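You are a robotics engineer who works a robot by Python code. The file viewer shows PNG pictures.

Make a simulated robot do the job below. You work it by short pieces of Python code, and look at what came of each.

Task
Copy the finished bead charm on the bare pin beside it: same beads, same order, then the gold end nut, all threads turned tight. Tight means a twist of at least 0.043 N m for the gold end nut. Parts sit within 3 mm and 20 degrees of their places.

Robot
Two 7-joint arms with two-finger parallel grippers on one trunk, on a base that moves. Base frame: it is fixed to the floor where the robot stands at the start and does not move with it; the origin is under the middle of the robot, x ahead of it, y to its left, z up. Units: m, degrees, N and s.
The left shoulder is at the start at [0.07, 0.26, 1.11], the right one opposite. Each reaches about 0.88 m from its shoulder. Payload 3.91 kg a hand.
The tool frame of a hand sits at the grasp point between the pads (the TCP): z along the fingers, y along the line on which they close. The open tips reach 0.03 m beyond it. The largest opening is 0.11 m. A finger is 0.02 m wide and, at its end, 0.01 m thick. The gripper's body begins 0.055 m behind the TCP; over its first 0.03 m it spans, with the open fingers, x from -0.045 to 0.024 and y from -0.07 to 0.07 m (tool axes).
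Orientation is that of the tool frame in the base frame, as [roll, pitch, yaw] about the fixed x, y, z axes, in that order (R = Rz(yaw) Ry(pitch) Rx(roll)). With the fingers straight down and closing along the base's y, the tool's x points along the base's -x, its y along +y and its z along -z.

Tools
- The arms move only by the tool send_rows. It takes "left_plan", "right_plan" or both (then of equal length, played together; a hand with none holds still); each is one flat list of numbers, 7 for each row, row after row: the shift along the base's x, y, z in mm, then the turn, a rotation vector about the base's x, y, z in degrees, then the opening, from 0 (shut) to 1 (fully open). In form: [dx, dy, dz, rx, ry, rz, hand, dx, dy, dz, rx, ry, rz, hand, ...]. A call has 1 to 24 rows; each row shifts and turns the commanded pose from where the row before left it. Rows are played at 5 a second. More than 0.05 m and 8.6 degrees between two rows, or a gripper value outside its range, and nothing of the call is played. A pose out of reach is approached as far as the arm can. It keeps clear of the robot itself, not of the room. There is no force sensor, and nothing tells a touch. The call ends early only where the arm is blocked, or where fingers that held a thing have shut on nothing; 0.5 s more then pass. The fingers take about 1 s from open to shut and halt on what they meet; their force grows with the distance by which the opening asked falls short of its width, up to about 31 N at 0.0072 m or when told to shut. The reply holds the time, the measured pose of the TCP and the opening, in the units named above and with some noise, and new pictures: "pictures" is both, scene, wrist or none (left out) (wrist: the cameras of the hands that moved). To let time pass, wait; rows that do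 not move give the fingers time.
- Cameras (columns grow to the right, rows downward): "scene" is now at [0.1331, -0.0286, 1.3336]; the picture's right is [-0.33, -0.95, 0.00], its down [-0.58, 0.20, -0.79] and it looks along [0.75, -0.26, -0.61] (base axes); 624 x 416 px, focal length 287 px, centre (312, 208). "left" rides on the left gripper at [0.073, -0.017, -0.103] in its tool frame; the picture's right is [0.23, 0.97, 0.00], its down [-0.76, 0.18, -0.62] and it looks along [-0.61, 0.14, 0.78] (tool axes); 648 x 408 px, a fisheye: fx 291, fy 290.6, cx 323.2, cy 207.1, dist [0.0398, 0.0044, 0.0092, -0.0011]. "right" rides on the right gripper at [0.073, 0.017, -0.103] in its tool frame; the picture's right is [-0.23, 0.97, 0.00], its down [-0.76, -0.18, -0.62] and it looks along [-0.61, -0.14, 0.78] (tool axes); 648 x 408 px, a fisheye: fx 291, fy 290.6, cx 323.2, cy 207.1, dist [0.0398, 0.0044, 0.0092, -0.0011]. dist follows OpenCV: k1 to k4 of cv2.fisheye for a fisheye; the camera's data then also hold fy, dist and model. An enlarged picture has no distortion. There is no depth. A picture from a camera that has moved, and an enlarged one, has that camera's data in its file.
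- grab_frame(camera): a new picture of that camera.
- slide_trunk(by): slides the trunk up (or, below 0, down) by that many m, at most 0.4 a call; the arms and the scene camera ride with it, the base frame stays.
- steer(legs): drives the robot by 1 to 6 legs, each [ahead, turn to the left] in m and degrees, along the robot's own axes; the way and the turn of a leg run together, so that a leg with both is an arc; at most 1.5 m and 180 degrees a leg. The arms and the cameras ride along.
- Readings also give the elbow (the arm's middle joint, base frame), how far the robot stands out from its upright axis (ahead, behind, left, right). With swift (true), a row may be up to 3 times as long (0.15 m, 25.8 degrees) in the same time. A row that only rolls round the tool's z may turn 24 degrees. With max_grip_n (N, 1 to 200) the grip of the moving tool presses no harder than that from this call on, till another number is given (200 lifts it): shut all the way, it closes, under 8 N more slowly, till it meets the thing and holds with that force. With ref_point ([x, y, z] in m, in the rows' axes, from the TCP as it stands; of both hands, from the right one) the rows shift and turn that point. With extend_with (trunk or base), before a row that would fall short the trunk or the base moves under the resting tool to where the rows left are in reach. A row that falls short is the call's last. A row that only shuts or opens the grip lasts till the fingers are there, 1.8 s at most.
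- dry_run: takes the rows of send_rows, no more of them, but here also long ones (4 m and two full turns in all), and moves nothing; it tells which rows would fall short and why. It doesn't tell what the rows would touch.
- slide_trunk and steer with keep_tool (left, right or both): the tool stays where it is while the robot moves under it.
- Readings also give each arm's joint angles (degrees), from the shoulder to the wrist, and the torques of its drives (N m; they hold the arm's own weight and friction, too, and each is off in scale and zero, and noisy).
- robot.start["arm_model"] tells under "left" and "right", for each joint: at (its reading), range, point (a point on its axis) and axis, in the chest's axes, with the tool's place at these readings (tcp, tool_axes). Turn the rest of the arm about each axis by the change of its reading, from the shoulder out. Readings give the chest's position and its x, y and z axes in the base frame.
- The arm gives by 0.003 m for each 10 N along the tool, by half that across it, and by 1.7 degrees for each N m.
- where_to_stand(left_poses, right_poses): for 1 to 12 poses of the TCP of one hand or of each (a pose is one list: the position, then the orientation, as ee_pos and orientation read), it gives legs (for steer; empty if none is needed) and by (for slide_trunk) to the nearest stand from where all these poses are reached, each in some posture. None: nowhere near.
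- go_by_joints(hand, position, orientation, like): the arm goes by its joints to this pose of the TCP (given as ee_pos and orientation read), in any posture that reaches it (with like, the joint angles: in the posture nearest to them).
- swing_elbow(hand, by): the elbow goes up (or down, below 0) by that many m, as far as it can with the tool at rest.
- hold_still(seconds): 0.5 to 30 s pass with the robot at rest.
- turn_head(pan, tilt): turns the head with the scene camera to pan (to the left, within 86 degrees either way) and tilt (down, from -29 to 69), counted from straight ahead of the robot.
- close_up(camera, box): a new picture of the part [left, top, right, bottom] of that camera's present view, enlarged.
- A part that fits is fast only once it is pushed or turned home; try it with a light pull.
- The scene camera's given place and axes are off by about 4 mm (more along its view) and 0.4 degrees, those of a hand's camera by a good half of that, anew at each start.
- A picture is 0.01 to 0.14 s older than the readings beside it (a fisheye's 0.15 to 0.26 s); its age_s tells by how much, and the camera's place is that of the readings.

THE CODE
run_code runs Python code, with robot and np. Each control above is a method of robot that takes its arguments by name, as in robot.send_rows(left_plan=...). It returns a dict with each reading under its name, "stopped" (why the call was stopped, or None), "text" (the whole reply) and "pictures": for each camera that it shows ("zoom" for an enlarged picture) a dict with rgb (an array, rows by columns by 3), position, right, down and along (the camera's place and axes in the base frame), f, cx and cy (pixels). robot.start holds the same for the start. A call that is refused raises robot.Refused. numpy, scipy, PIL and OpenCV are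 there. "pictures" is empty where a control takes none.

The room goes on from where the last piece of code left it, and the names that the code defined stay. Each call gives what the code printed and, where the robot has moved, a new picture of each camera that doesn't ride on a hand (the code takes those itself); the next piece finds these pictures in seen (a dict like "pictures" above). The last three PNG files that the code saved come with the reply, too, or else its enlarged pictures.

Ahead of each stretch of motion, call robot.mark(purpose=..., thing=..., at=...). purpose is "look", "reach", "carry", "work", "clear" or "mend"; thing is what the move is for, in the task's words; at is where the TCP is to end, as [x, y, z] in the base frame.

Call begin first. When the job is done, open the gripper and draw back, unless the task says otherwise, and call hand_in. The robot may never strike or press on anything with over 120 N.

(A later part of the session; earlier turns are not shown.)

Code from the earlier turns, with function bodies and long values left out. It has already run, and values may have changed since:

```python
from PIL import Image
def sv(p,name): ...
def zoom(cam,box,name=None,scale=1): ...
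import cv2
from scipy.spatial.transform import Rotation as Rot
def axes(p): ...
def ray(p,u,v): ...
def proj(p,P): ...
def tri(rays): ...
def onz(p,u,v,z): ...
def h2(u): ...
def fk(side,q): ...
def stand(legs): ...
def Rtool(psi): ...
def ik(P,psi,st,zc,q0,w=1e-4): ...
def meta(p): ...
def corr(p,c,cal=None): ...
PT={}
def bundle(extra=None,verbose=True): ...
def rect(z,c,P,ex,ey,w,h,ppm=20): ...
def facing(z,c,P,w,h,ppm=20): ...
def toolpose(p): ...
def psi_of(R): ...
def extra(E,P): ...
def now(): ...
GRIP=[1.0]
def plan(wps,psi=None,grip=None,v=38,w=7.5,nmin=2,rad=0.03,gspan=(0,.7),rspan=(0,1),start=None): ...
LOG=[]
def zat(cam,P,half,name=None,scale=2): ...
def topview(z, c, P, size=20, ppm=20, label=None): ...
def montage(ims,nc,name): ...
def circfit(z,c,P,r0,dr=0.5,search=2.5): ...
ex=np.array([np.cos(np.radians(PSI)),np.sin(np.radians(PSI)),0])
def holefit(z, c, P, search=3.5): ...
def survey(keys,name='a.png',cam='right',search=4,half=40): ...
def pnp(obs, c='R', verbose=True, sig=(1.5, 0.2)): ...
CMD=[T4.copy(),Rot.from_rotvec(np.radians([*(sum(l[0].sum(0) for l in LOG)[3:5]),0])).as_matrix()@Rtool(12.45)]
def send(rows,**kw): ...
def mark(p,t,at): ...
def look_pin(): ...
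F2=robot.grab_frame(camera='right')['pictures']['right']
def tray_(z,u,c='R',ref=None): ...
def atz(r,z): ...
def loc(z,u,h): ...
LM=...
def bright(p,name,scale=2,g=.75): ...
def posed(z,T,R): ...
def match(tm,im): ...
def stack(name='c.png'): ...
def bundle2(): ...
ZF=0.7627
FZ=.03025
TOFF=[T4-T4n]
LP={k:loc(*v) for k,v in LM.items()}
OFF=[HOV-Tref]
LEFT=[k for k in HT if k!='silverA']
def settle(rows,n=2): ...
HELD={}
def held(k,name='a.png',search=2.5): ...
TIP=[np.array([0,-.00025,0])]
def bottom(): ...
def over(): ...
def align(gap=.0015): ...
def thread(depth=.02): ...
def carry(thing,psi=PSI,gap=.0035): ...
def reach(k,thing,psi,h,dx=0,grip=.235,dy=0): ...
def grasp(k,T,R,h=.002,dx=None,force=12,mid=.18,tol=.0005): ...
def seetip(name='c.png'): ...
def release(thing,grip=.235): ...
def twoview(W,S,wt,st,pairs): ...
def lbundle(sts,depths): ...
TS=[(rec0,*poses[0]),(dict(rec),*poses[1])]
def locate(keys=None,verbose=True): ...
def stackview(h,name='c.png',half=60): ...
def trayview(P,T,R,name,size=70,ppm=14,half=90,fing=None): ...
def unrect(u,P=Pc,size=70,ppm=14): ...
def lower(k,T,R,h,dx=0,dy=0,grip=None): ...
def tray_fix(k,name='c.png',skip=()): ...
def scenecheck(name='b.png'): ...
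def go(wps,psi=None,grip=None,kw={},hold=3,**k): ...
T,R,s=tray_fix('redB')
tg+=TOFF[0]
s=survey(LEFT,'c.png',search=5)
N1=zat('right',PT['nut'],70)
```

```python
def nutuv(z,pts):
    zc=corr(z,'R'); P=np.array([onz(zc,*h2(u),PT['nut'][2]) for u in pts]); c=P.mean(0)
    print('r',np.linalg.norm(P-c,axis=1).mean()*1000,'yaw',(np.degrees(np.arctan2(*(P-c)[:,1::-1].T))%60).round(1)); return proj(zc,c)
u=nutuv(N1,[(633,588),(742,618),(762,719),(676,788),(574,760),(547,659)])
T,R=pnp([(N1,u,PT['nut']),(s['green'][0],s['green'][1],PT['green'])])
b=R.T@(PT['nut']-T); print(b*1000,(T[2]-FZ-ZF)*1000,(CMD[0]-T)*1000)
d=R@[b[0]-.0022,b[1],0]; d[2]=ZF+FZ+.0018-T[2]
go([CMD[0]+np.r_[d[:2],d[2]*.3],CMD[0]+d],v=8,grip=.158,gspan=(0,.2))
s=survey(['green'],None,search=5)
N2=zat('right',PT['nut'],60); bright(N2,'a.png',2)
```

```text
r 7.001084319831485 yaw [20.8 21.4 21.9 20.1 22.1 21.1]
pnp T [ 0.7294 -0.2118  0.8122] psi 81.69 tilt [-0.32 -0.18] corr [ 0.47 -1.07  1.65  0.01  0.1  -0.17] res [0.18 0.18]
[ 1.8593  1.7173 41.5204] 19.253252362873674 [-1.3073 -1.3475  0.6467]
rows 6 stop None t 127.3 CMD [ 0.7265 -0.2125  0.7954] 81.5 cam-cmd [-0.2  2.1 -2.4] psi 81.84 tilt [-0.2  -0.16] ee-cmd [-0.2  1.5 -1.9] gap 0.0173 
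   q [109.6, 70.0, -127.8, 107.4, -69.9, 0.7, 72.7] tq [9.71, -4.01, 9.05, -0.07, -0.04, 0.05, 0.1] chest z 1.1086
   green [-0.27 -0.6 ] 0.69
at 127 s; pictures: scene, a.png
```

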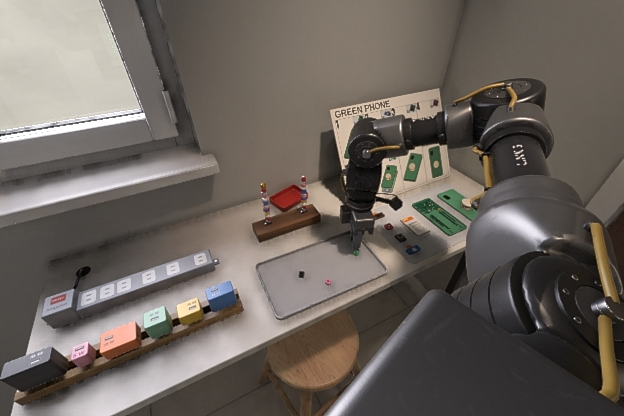

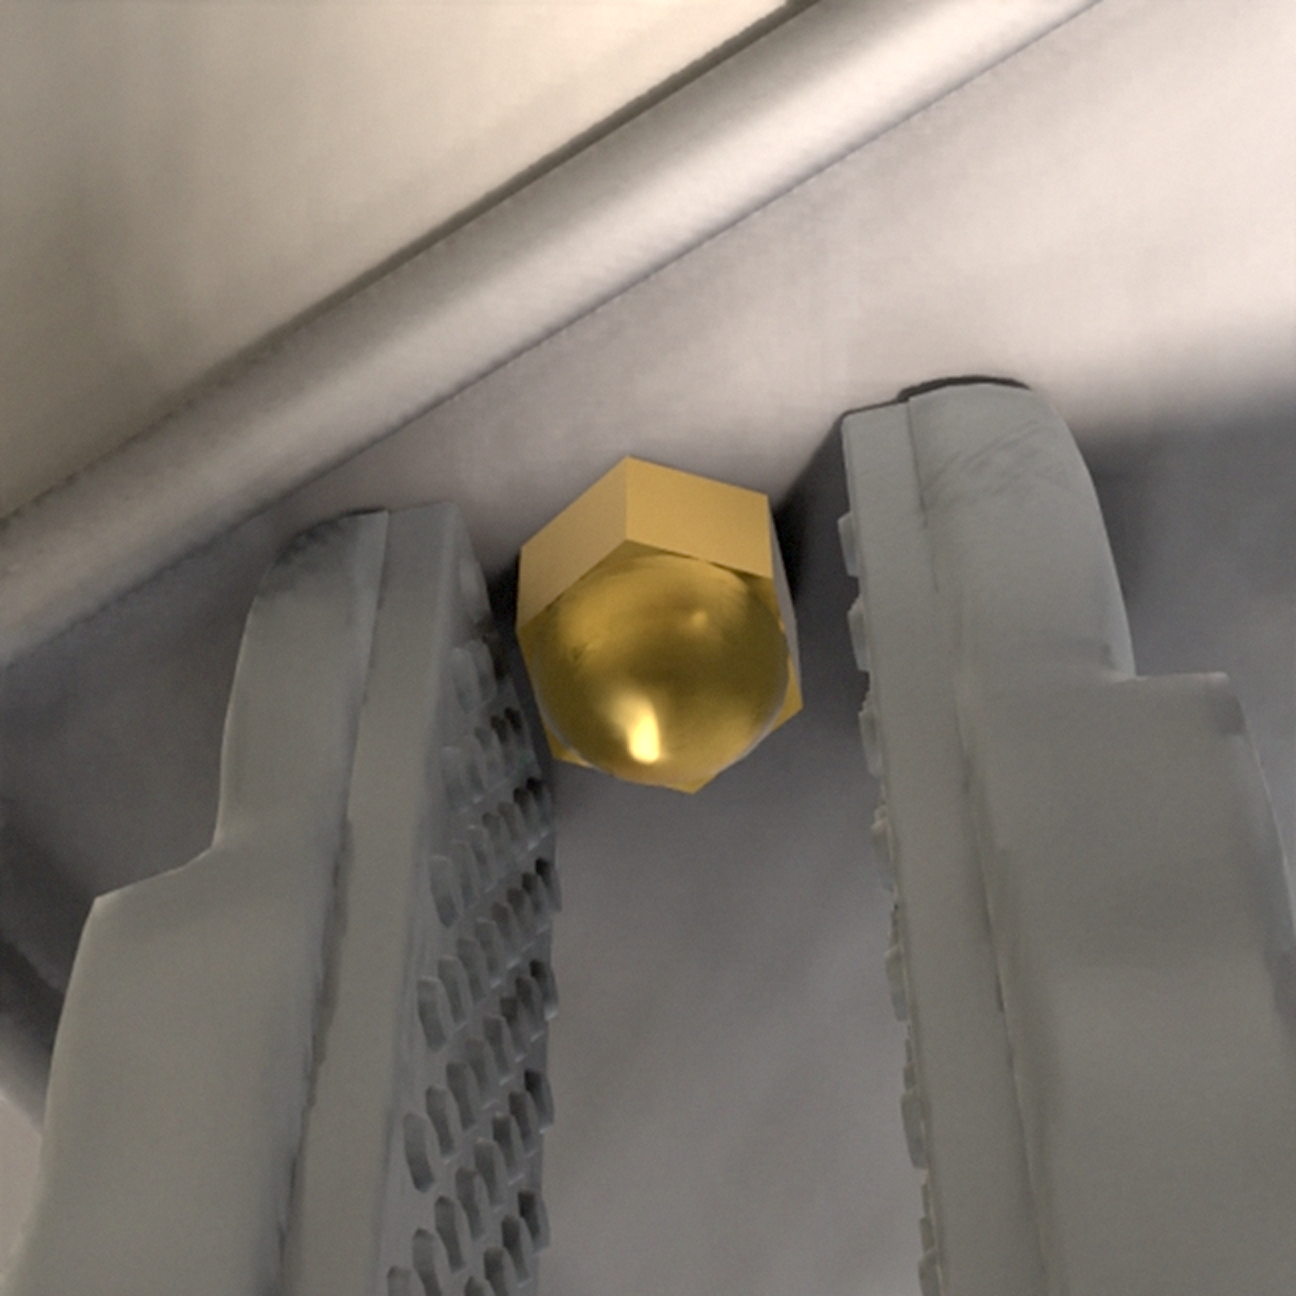

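```python
u=nutuv(N2,[(627,540),(773,577),(803,708),(693,794),(553,758),(516,628)])
T,R=pnp([(N2,u,PT['nut']),(s['green'][0],s['green'][1],PT['green'])])
nb=R.T@(PT['nut']-T); print(nb*1000,(T[2]-FZ-ZF)*1000,(CMD[0]-T)*1000)
send([[0,0,0,0,0,0,0]],max_grip_n=8)
assert .010<LOG[-1][1]['right_finger_gap']<.0135
nb[1]=0
tg=OFF[0]+TIP[0]+[0,0,.019]-Rtool(192.6)@(nb+[0,0,.008])
mark('carry','gold end nut',tg-[0,0,.021])
dv=tg-CMD[0];dv[2]=0;dv/=np.linalg.norm(dv)
go([CMD[0]+[0,0,.06],tg-dv*.05+[0,0,.014],tg+[0,0,.01],tg],192.6,rad=.04,v=34,w=8.4,rspan=(.1,.97),hold=4)
W4,S4=look_pin(); bright(W4,'a.png',2); bright(S4,'b.png',2)
F4=robot.grab_frame(camera='right')['pictures']['right'];bright(F4,'c.png',2,1)
```

```text
r 7.077230765937744 yaw [21.6 21.9 21.2 21.4 21.8 20.3]
pnp T [ 0.7266 -0.211   0.7942] psi 81.66 tilt [-0.31 -0.14] corr [ 0.41 -0.6   1.16  0.02  0.11 -0.18] res [0.17 0.18]
[ 2.2718 -1.0417 23.4736] 1.2213520947234047 [-0.1811 -1.491   1.2254]
rows 1 stop None t 128.3 CMD [ 0.7265 -0.2125  0.7954] 81.5 cam-cmd [ 0.1  2.  -2.4] psi 81.84 tilt [-0.22 -0.11] ee-cmd [ 0.2  1.4 -1.9] gap 0.0118 
   q [109.6, 70.0, -127.8, 107.3, -69.9, 0.8, 72.6] tq [9.21, -4.17, 9.04, -0.32, 0.08, 0.07, 0.08] chest z 1.1086
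rows 22 stop None t 132.8 CMD [ 0.8537 -0.1036  0.9681] -167.4 cam-cmd [ 1.   1.4 -0.6] psi -167.23 tilt [0.36 0.23] ee-cmd [ 1.5  2.  -1. ] gap 0.0117 
   q [123.5, 40.6, -136.0, 72.9, -75.4, 30.1, -47.4] tq [15.15, -4.61, 7.68, -4.78, 0.06, 0.08, 0.11] chest z 1.1093
at 133 s; pictures: scene, a.png, b.png, c.png
```

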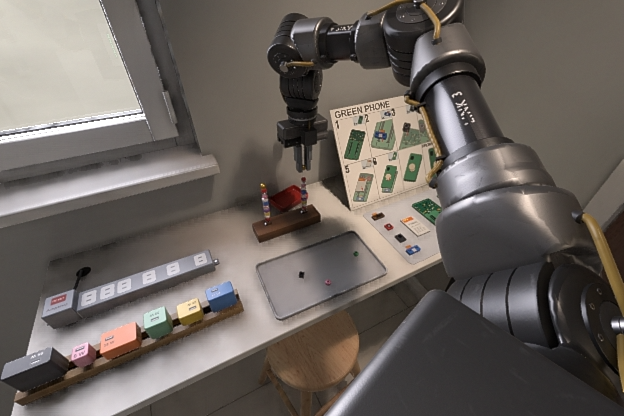

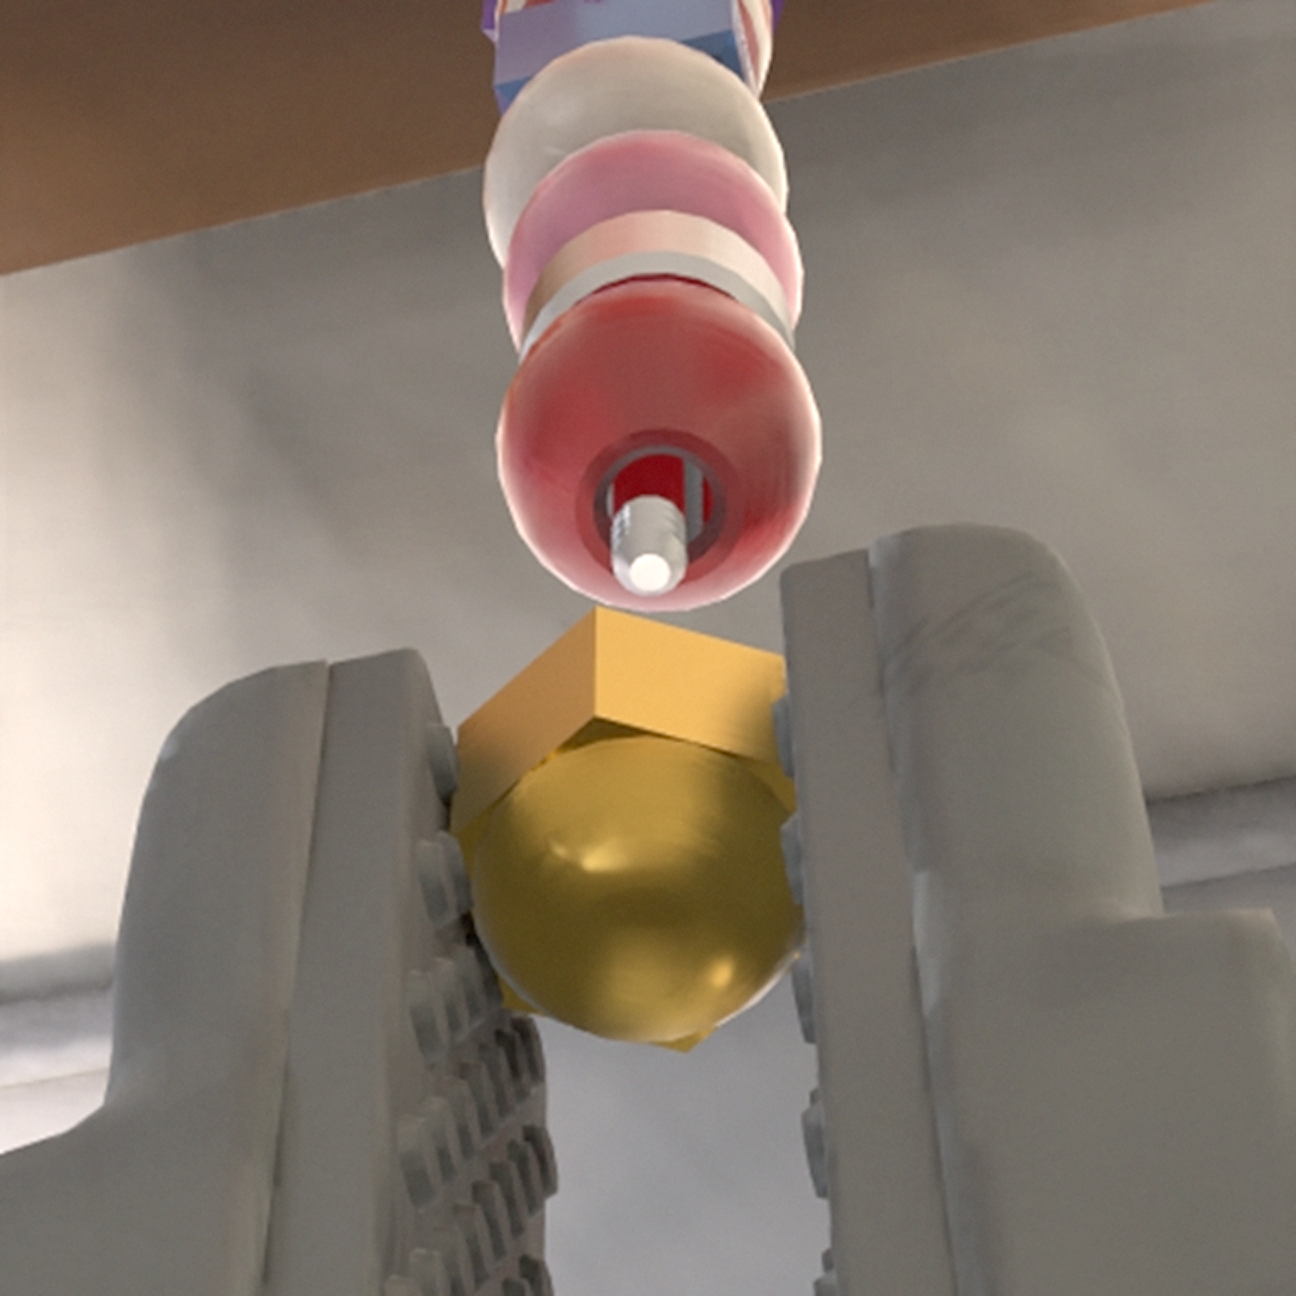

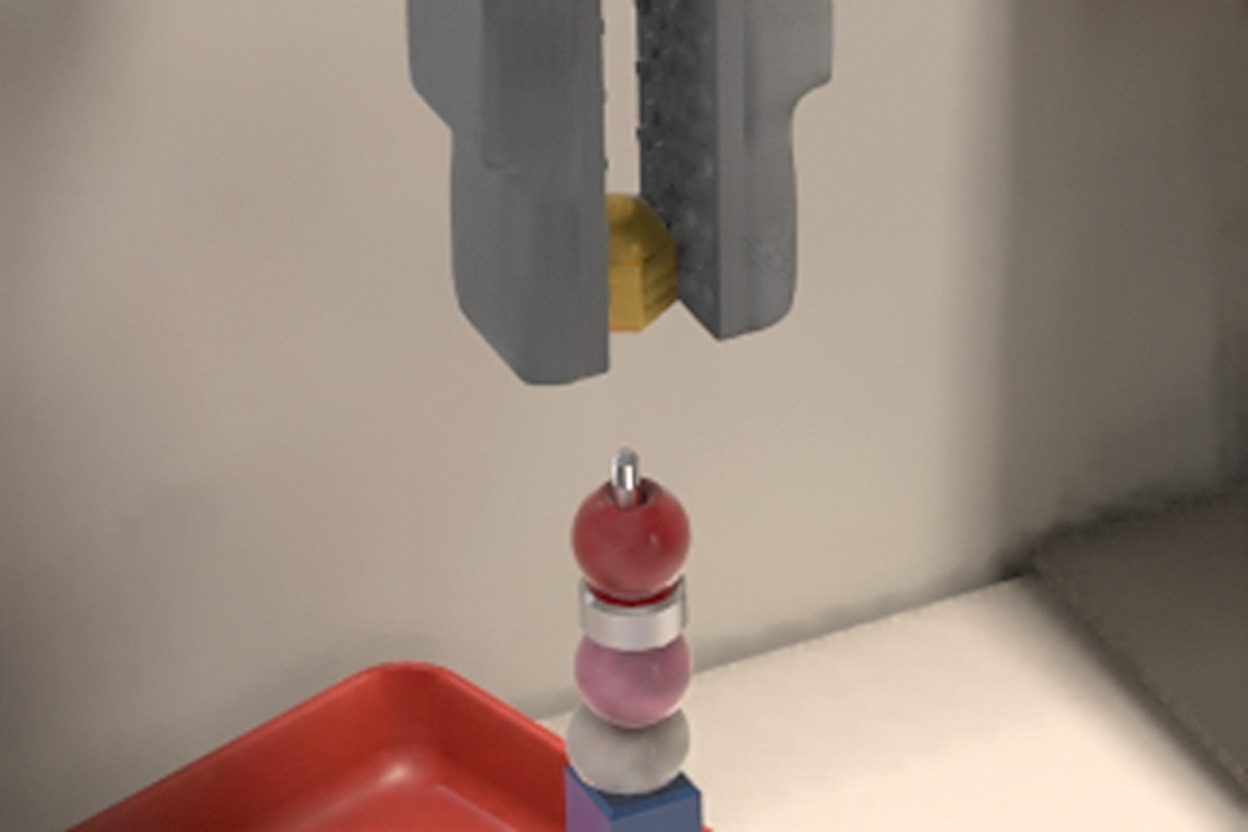

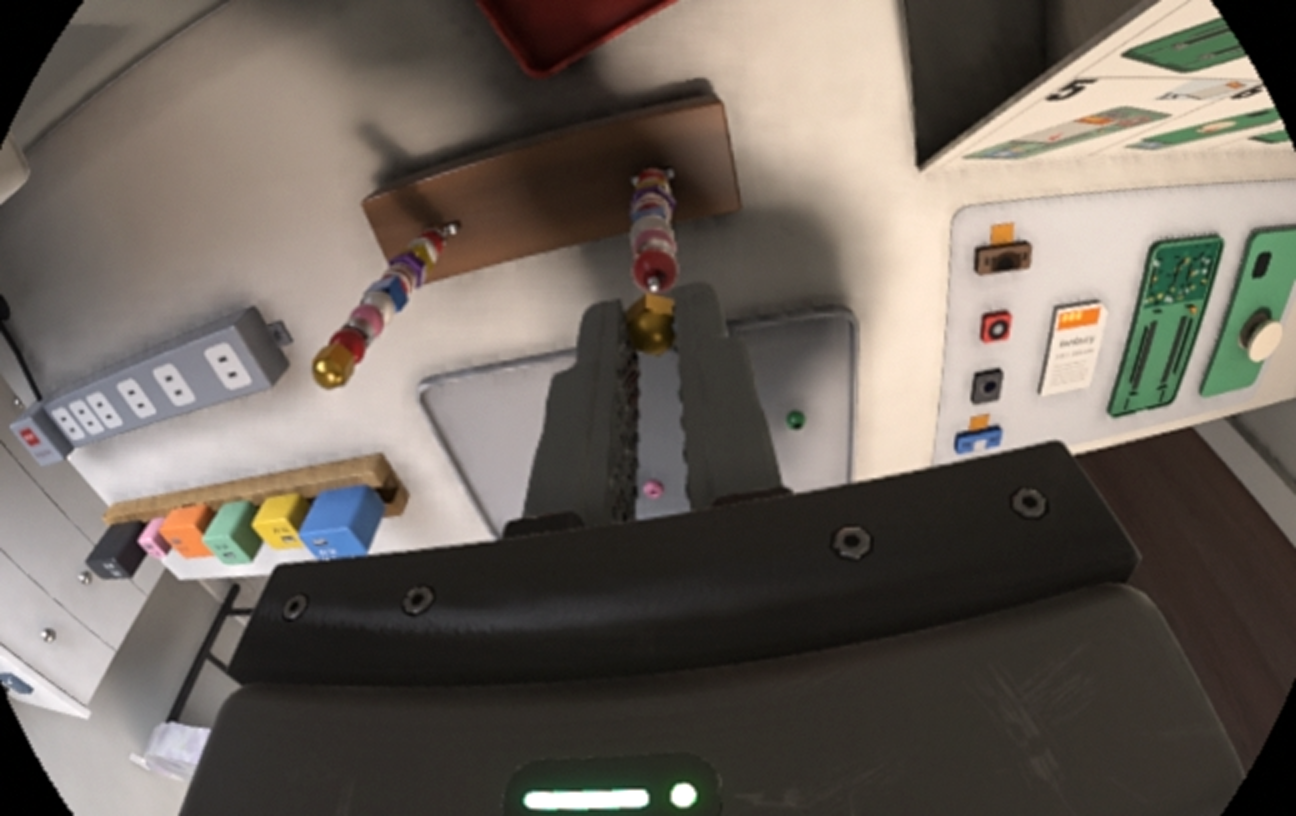

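```python
rf=toolpose(W4)
fa=atz(tray_(W4,h2((414,648))),FZ);fb=atz(tray_(W4,h2((781,566))),FZ);print(fa*1000,fb*1000)
sh=[]
for P,u in ((np.array([-.0096,fa[1],FZ]),(609,371)),(np.array([-.0096,fb[1],FZ]),(721,340))):
    o,d=tray_(S4,h2(u),'S',rf); v=P-o; sh.append(v-d*(v@d)); print(sh[-1]*1000)
sh=np.mean(sh,0)
def both(wu,su):
    o,d=tray_(S4,h2(su),'S',rf); P,e=tri([(o+sh,d),tray_(W4,h2(wu))]); print(P*1000,np.round(e[0]*1000,2)); return atz(tray_(W4,h2(wu)),P[2])
t4=both((649,572),(624.5,452)); vf=both((690,1053),(639.5,263))
vn=atz(tray_(W4,h2((595,715))),vf[2]); o,d=tray_(W4,h2((596,606))); vnb=o+d*(vn[0]-o[0])/d[0]
o,d=tray_(S4,h2((640,330)),'S',rf); vfb=o+sh+d*(vf[0]-o[0]-sh[0])/d[0]
print(vn*1000,vnb*1000,vfb*1000)
NB=(vn+vf)/2; NB[2]=(vnb[2]+vfb[2])/2; print('nut bottom',NB*1000,'rel tip',rf[1]@(NB-t4)*1000)
WM4=zoom('right',[140,85,260,205]); bright(WM4,'a.png',2)
WB4=zoom('right',[290,30,390,130]); bright(WB4,'b.png',2)
```

```text
[ 9.525  -6.7977 30.25  ] [ 9.6206  6.7556 30.25  ]
[ 1.0762  0.3157 -1.6994]
[ 1.1403  0.1689 -1.6976]
[ 1.3408  0.1423 49.4847] 0.13
[-4.0134  0.0029 21.454 ] 0.24
[ 9.9402  0.0113 21.454 ] [ 9.9402  0.0564 29.5967] [-4.1194 -0.4039 29.9777]
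nut bottom [ 2.9104  0.1179 29.7872] rel tip [ 1.4302  0.4235 19.7087]
at 133 s; pictures: a.png, b.png
```

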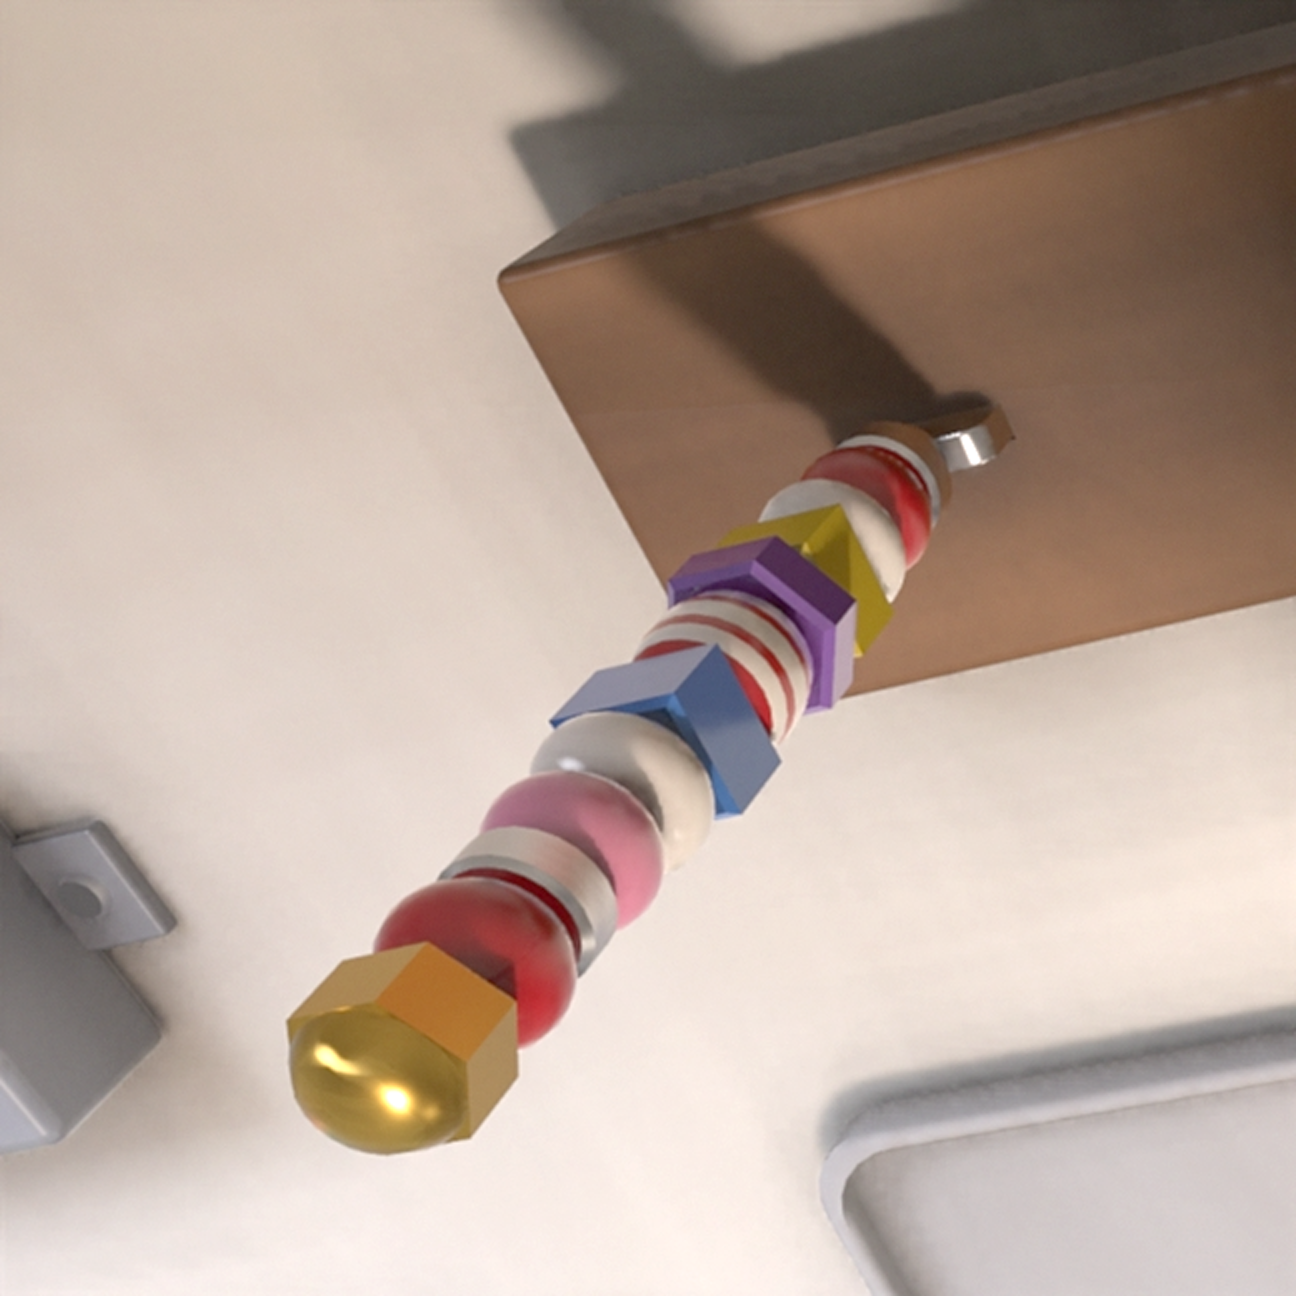

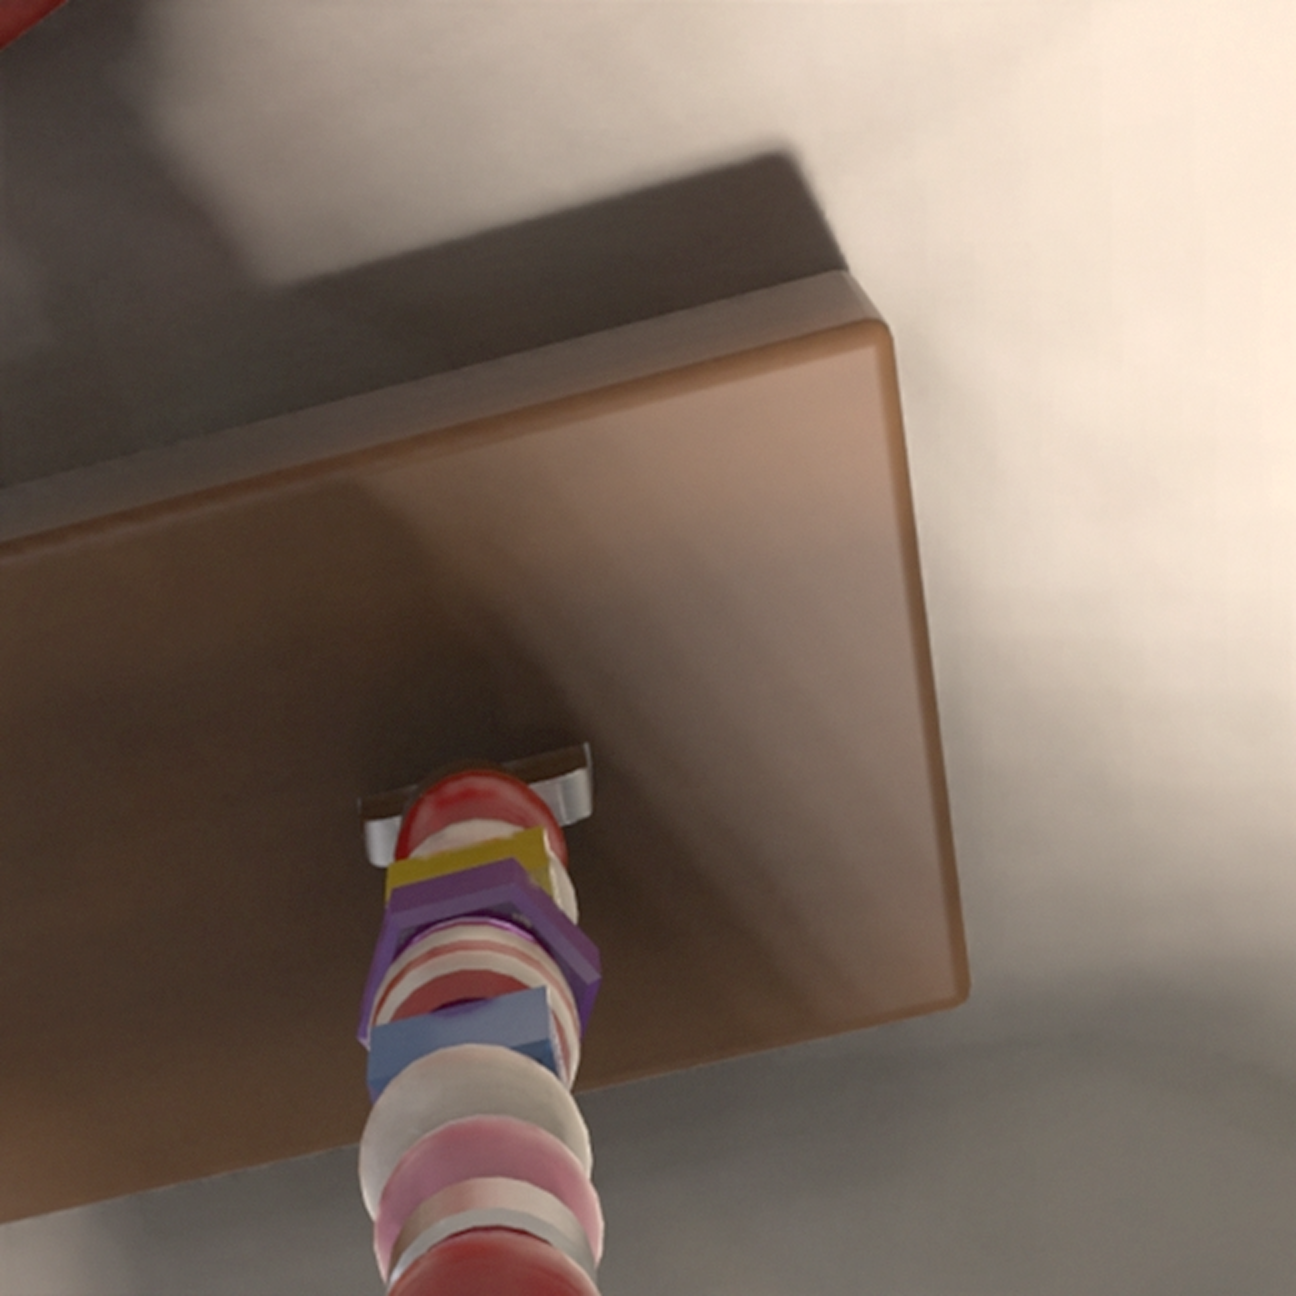

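```python
R5=rf[1]; T5=TIP[0]-R5@t4; rec5={}
def loc5(z,u,h):
    o,d=tray_(z,u); return atz((T5+R5@o,R5@d),h)
for k,z,u,h,old in (('bc1r',WB4,(968,1000),-.1293,'bc1'),('bc2r',WB4,(889,325),-.1293,'bc2'),('bc4r',WM4,(498,280),-.1293,None),('n1r',WM4,(517,999),-.0043,'n1'),('n2r',WM4,(518,1076),-.0043,'n2'),('n6r',WM4,(427,942),-.0043,None),('b3r',WM4,(717,644),-.0555,'b3'),('b4r',WM4,(781,761),-.0555,None),('b5r',WM4,(602,669),-.0555,None)):
    rec5[k]=(z,h2(u)); LM[k]=(z,h2(u),h); LP[k]=loc5(z,h2(u),h)
    if old: print(k,((LP[k]-LP[old])*1000).round(2))
TS.append((rec5,T5,R5)); print('off',CMD[0]-T5); OFF[0]=CMD[0]-T5
def bottom(): return NB
go([CMD[0]+[-.0013,-.0003,-.0165]],v=9,hold=4)
over()
def scenenut(name='b.png',ppm=20):
    S=zat('scene',PT['tip'],18); C=PT['tip']+[0,0,-.003]
    im=facing(S,'S',C,40,40,ppm).astype(float); im=np.clip(255*(im/np.percentile(im,99.5))**.7,0,255).astype(np.uint8).copy()
    cv2.drawMarker(im,(20*ppm,int((20-3*.85)*ppm)),(0,255,0),cv2.MARKER_CROSS,12,1)
    T,R=now(); W=zat('right',T+R@NB,45); w=W['rgb'].astype(float); w=np.clip(255*(w/np.percentile(w,99.8))**.75,0,255).astype(np.uint8)
    Image.fromarray(np.hstack([im,cv2.resize(w,(40*ppm,40*ppm),interpolation=cv2.INTER_CUBIC)])).save(name); return W,S
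W,S=scenenut()
```

```text
bc1r [ 0.1  -1.14 -0.03]
bc2r [-0.06 -1.42 -0.09]
n1r [-0.89 -1.06 -0.01]
n2r [-1.11 -0.86 -0.03]
b3r [-0.44 -0.95 -0.04]
off [ 0.8554 -0.1032  0.9186]
rows 6 stop None t 134.1 CMD [ 0.8524 -0.1039  0.9516] -167.4 cam-cmd [ 1.6  2.1 -3.5] psi -167.21 tilt [0.22 0.23] ee-cmd [ 1.3  1.  -1.9] gap 0.0117 
   q [121.9, 41.6, -135.3, 74.1, -74.0, 28.4, -46.2] tq [14.63, -5.24, 7.68, -4.54, 0.08, 0.11, 0.06] chest z 1.1093
[('bc1r', 0.92), ('bc2r', 0.98), ('bc4r', 0.98), ('n1r', 0.89), ('n2r', 0.98), ('n6r', 0.9), ('b3r', 0.94), ('b4r', 0.96), ('b5r', 0.98)]
pnp T [ 0.8542 -0.1021  0.9489] psi -167.31 tilt [0.35 0.28] corr [ 0.24 -0.34  0.78  0.05 -0.13 -0.1 ] res [0.03 0.02 0.06 0.04 0.05 0.07 0.16 0.04 0.04]
bead bottom rel tip [ 0.37 -0.2   3.99] off [ 0.8552 -0.1028  0.9178]
at 134 s; pictures: scene, b.png
```

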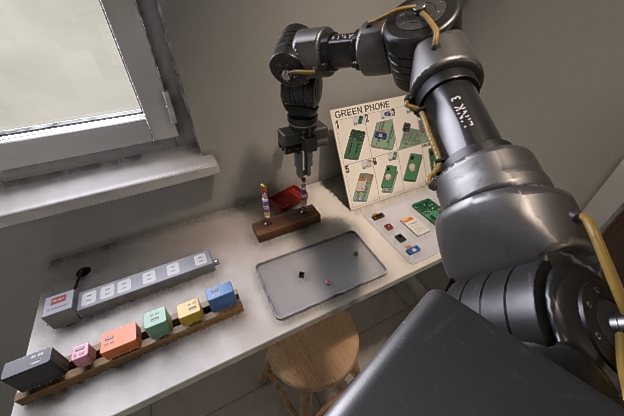

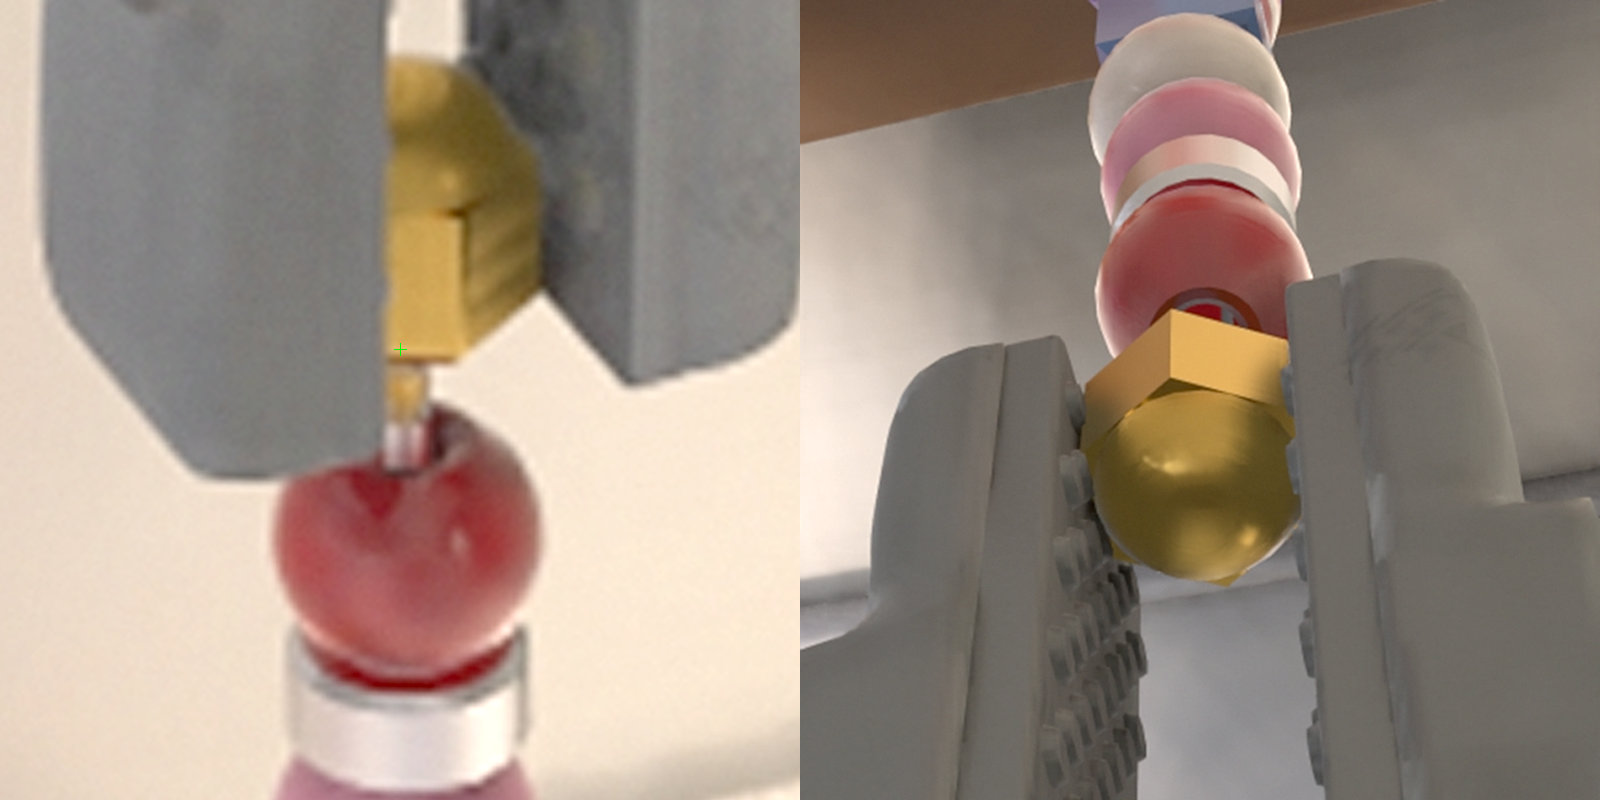

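```python
send(settle([[-.2,.1,-1.5,0,0,0,0],[0,0,-1.5,0,0,0,0],[0,0,-1.5,0,0,0,0],[0,0,-1.2,0,0,0,0],[0,0,-1,0,0,0,0]],3))
over(); W,S=scenenut()
```

```text
rows 8 stop None t 135.8 CMD [ 0.8522 -0.1038  0.9449] -167.4 cam-cmd [0.8 1.3 0.4] psi -167.23 tilt [0.27 0.32] ee-cmd [1.  2.  0.9] gap 0.0117 
   q [121.4, 41.8, -135.1, 74.5, -73.6, 27.9, -45.8] tq [13.23, -4.56, 6.64, -3.56, 0.14, 0.07, 0.09] chest z 1.1102
[('bc1r', 0.9), ('bc2r', 0.97), ('bc4r', 0.98), ('n1r', 0.89), ('n2r', 0.97), ('n6r', 0.88), ('b3r', 0.93), ('b4r', 0.95), ('b5r', 0.98)]
pnp T [ 0.853  -0.1023  0.9479] psi -167.28 tilt [0.33 0.27] corr [ 0.01  0.13  2.6  -0.05 -0.06 -0.04] res [0.02 0.02 0.05 0.07 0.05 0.07 0.17 0.05 0.04]
bead bottom rel tip [-0.07  0.37 -0.9 ] off [ 0.8554 -0.1033  0.916 ]
at 136 s; pictures: scene, b.png
```

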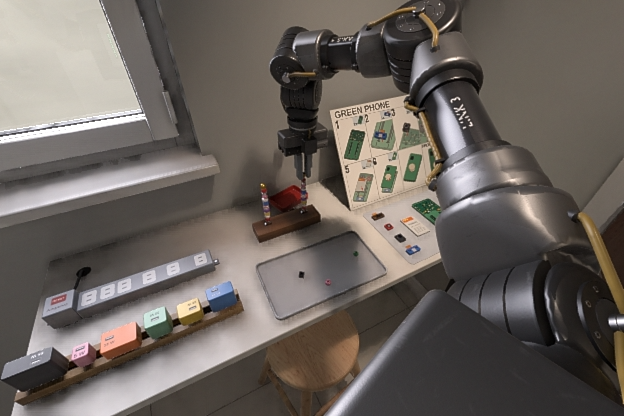

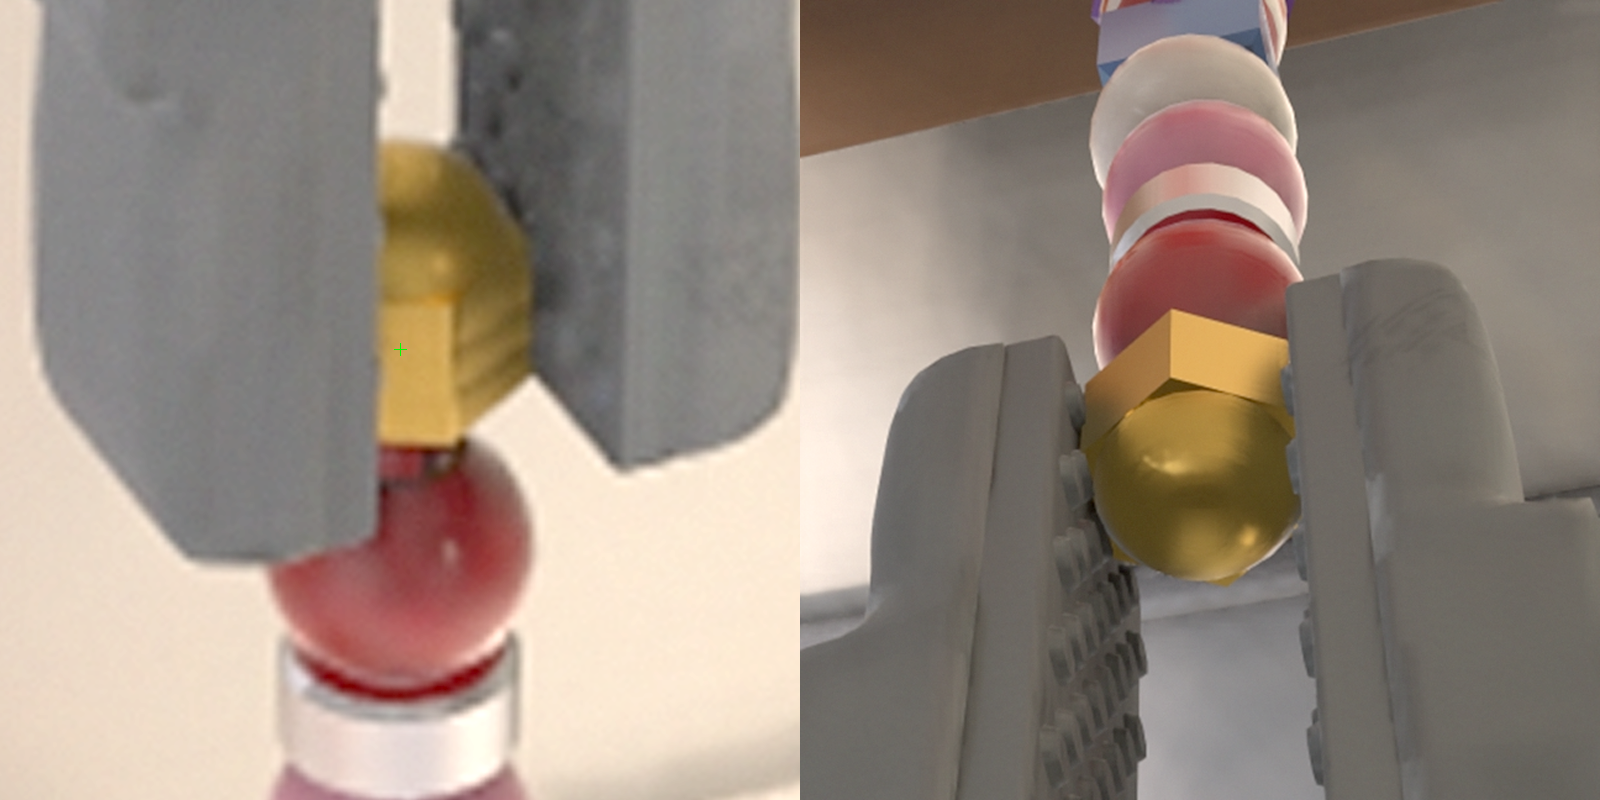

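```python
def turnrows(ang,n,dz=0,nbv=None,dxy=(0,0)):
    v=CMD[1]@(NB if nbv is None else nbv); rows=[]; Rz=Rot.from_euler('z',ang/n,degrees=True).as_matrix()
    for i in range(n):
        v2=Rz@v; d=(v-v2)*1000; v=v2; rows.append([d[0]+dxy[0]/n,d[1]+dxy[1]/n,dz/n,0,0,ang/n,GRIP[0]])
    return rows
mark('work','gold end nut',CMD[0]+2*np.r_[(CMD[1]@NB)[:2],0])
rows=settle(turnrows(-180,22),2)
print(robot.dry_run(right_plan=[float(x) for x in rows.ravel()])['text'])
r=send(rows); print(r['text'])
over(); W,S=scenenut()
```

```text
every row is in reach
rows 24 stop None t 140.7 CMD [ 0.8579 -0.1028  0.9449] 12.6 cam-cmd [0.8 2.  0.8] psi 12.59 tilt [-0.12 -0.09] ee-cmd [0.6 1.  0.8] gap 0.0117 
   q [117.8, 41.6, -129.1, 69.6, -79.0, 26.1, 130.1] tq [12.71, -4.34, 6.8, -3.07, 0.06, 0.28, 0.11] chest z 1.1101
clock: 140.7
left_ee_pos: [0.5123, 0.5238, 1.1207]
left_orientation: [-179.9, 0.0, -150.7]
left_finger_gap: 0.1103
left_joint angles: [133.9, 13.4, -129.1, 69.3, -83.9, 48.4, 133.3]
left_joint torques: [22.38, -1.82, 5.58, -3.65, -0.27, -0.1, 0.03]
left_elbow: [0.2643, 0.4859, 1.3538]
right_ee_pos: [0.8585, -0.1018, 0.9457]
right_orientation: [180.0, -0.3, -167.3]
right_finger_gap: 0.0117
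right_joint angles: [117.8, 41.6, -129.1, 69.6, -79.0, 26.1, 130.1]
right_joint torques: [12.71, -4.34, 6.8, -3.07, 0.06, 0.28, 0.11]
right_elbow: [0.6565, -0.2321, 1.2327]
right joints allow a turn about the tool's z of: [40.0, -310.0]
trunk travel left (down, up): [-0.62, 0.32]
robot x, y, heading: [0.1157, 0.0312, 29.6]
stands out: [0.641, 0.284, 0.408, 0.573]
chest position: [0.1146, 0.0292, 1.1101]
chest axes: [[0.8719, 0.4897, 0.0002], [-0.4897, 0.8719, -0.0002], [-0.0003, 0.0001, 1.0]]
head pan, tilt: [-44.1, 40.1]
[('bc1', 0.92), ('bc2', 0.98), ('bc3', 0.97), ('n1', 0.92), ('n2', 0.87), ('n3', 0.94), ('b1', 0.95), ('b2', 0.94), ('b3', 0.94)]
pnp T [ 0.8579 -0.1001  0.9481] psi 13.14 tilt [0.28 0.01] corr [-0.86  0.62  2.45  0.1  -0.4   0.56] res [0.05 0.04 0.1  0.08 0.1  0.09 0.15 0.18 0.06]
bead bottom rel tip [-0.96  0.7  -1.08] off [ 0.8563 -0.1038  0.9162]
at 141 s; pictures: scene, b.png
```

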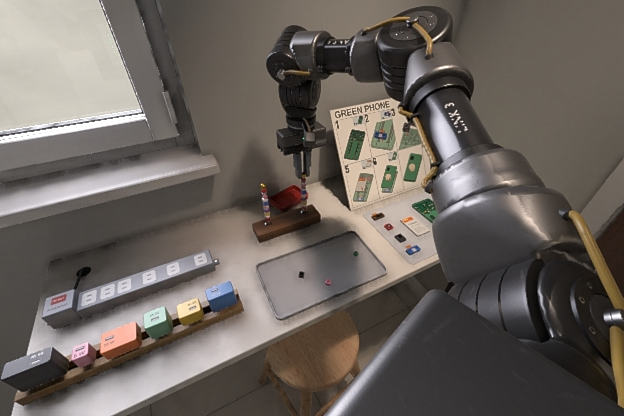

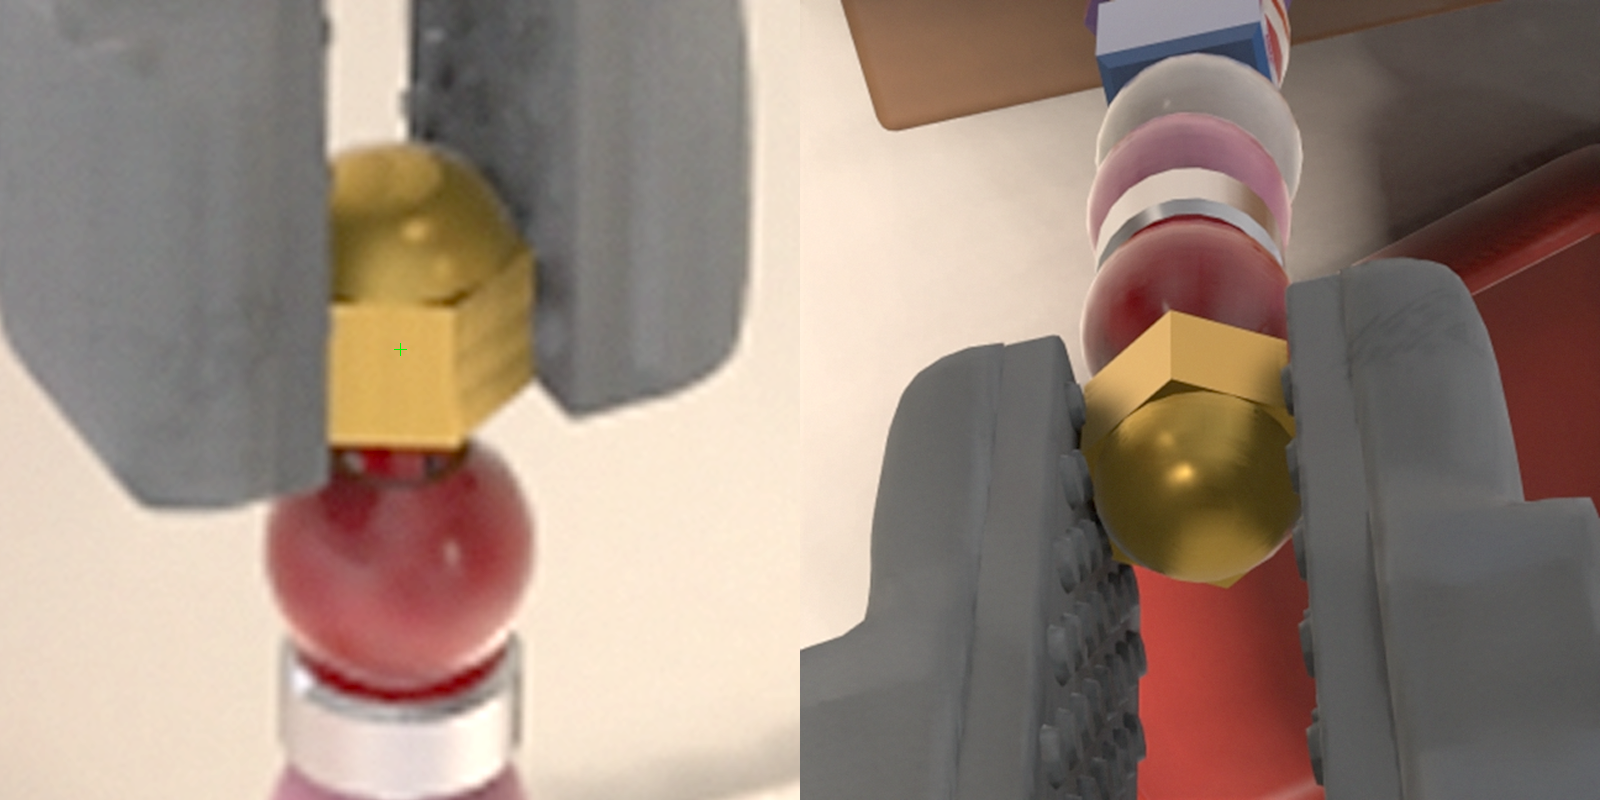

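```python
r=send(settle(turnrows(-30,4,dxy=(.5,-.5)),2))
Wa,Sa=scenenut('a.png')
r=send(settle([[0,0,1.6,0,0,0,0],[0,0,1.5,0,0,0,0]],3))
over(); Wb,Sb=scenenut('b.png')
```

```text
rows 6 stop None t 142.0 CMD [ 0.8583 -0.1048  0.9449] -17.4 cam-cmd [0.9 2.7 1.3] psi -17.15 tilt [ 0.06 -0.03] ee-cmd [ 0.7  2.1 -0.2] gap 0.0117 
   q [117.1, 42.2, -127.0, 69.0, -80.5, 24.8, 158.8] tq [13.82, -4.31, 7.53, -3.81, 0.0, 0.01, 0.11] chest z 1.1088
rows 5 stop None t 143.1 CMD [ 0.8583 -0.1048  0.948 ] -17.4 cam-cmd [ 0.2  2.3 -1. ] psi -17.09 tilt [0.04 0.02] ee-cmd [ 1.   1.8 -0.7] gap 0.0117 
   q [117.3, 42.2, -126.9, 69.0, -80.7, 24.9, 158.6] tq [15.56, -4.56, 7.91, -4.09, 0.01, 0.07, 0.07] chest z 1.1088
[('bc1', 0.82), ('bc2', 0.41), ('n1', 0.7), ('n2', 0.69), ('n3', 0.73), ('b2', 0.58), ('b3', 0.31)]
pnp T [ 0.8589 -0.1022  0.9482] psi -16.97 tilt [-0.07  0.06] corr [0.49 0.26 1.25 0.05 0.11 0.12] res [0.05 0.06 0.1  0.18 0.35]
bead bottom rel tip [ 0.69 -0.13  0.85] off [ 0.8549 -0.1034  0.9173]
at 143 s; pictures: scene, a.png, b.png
```

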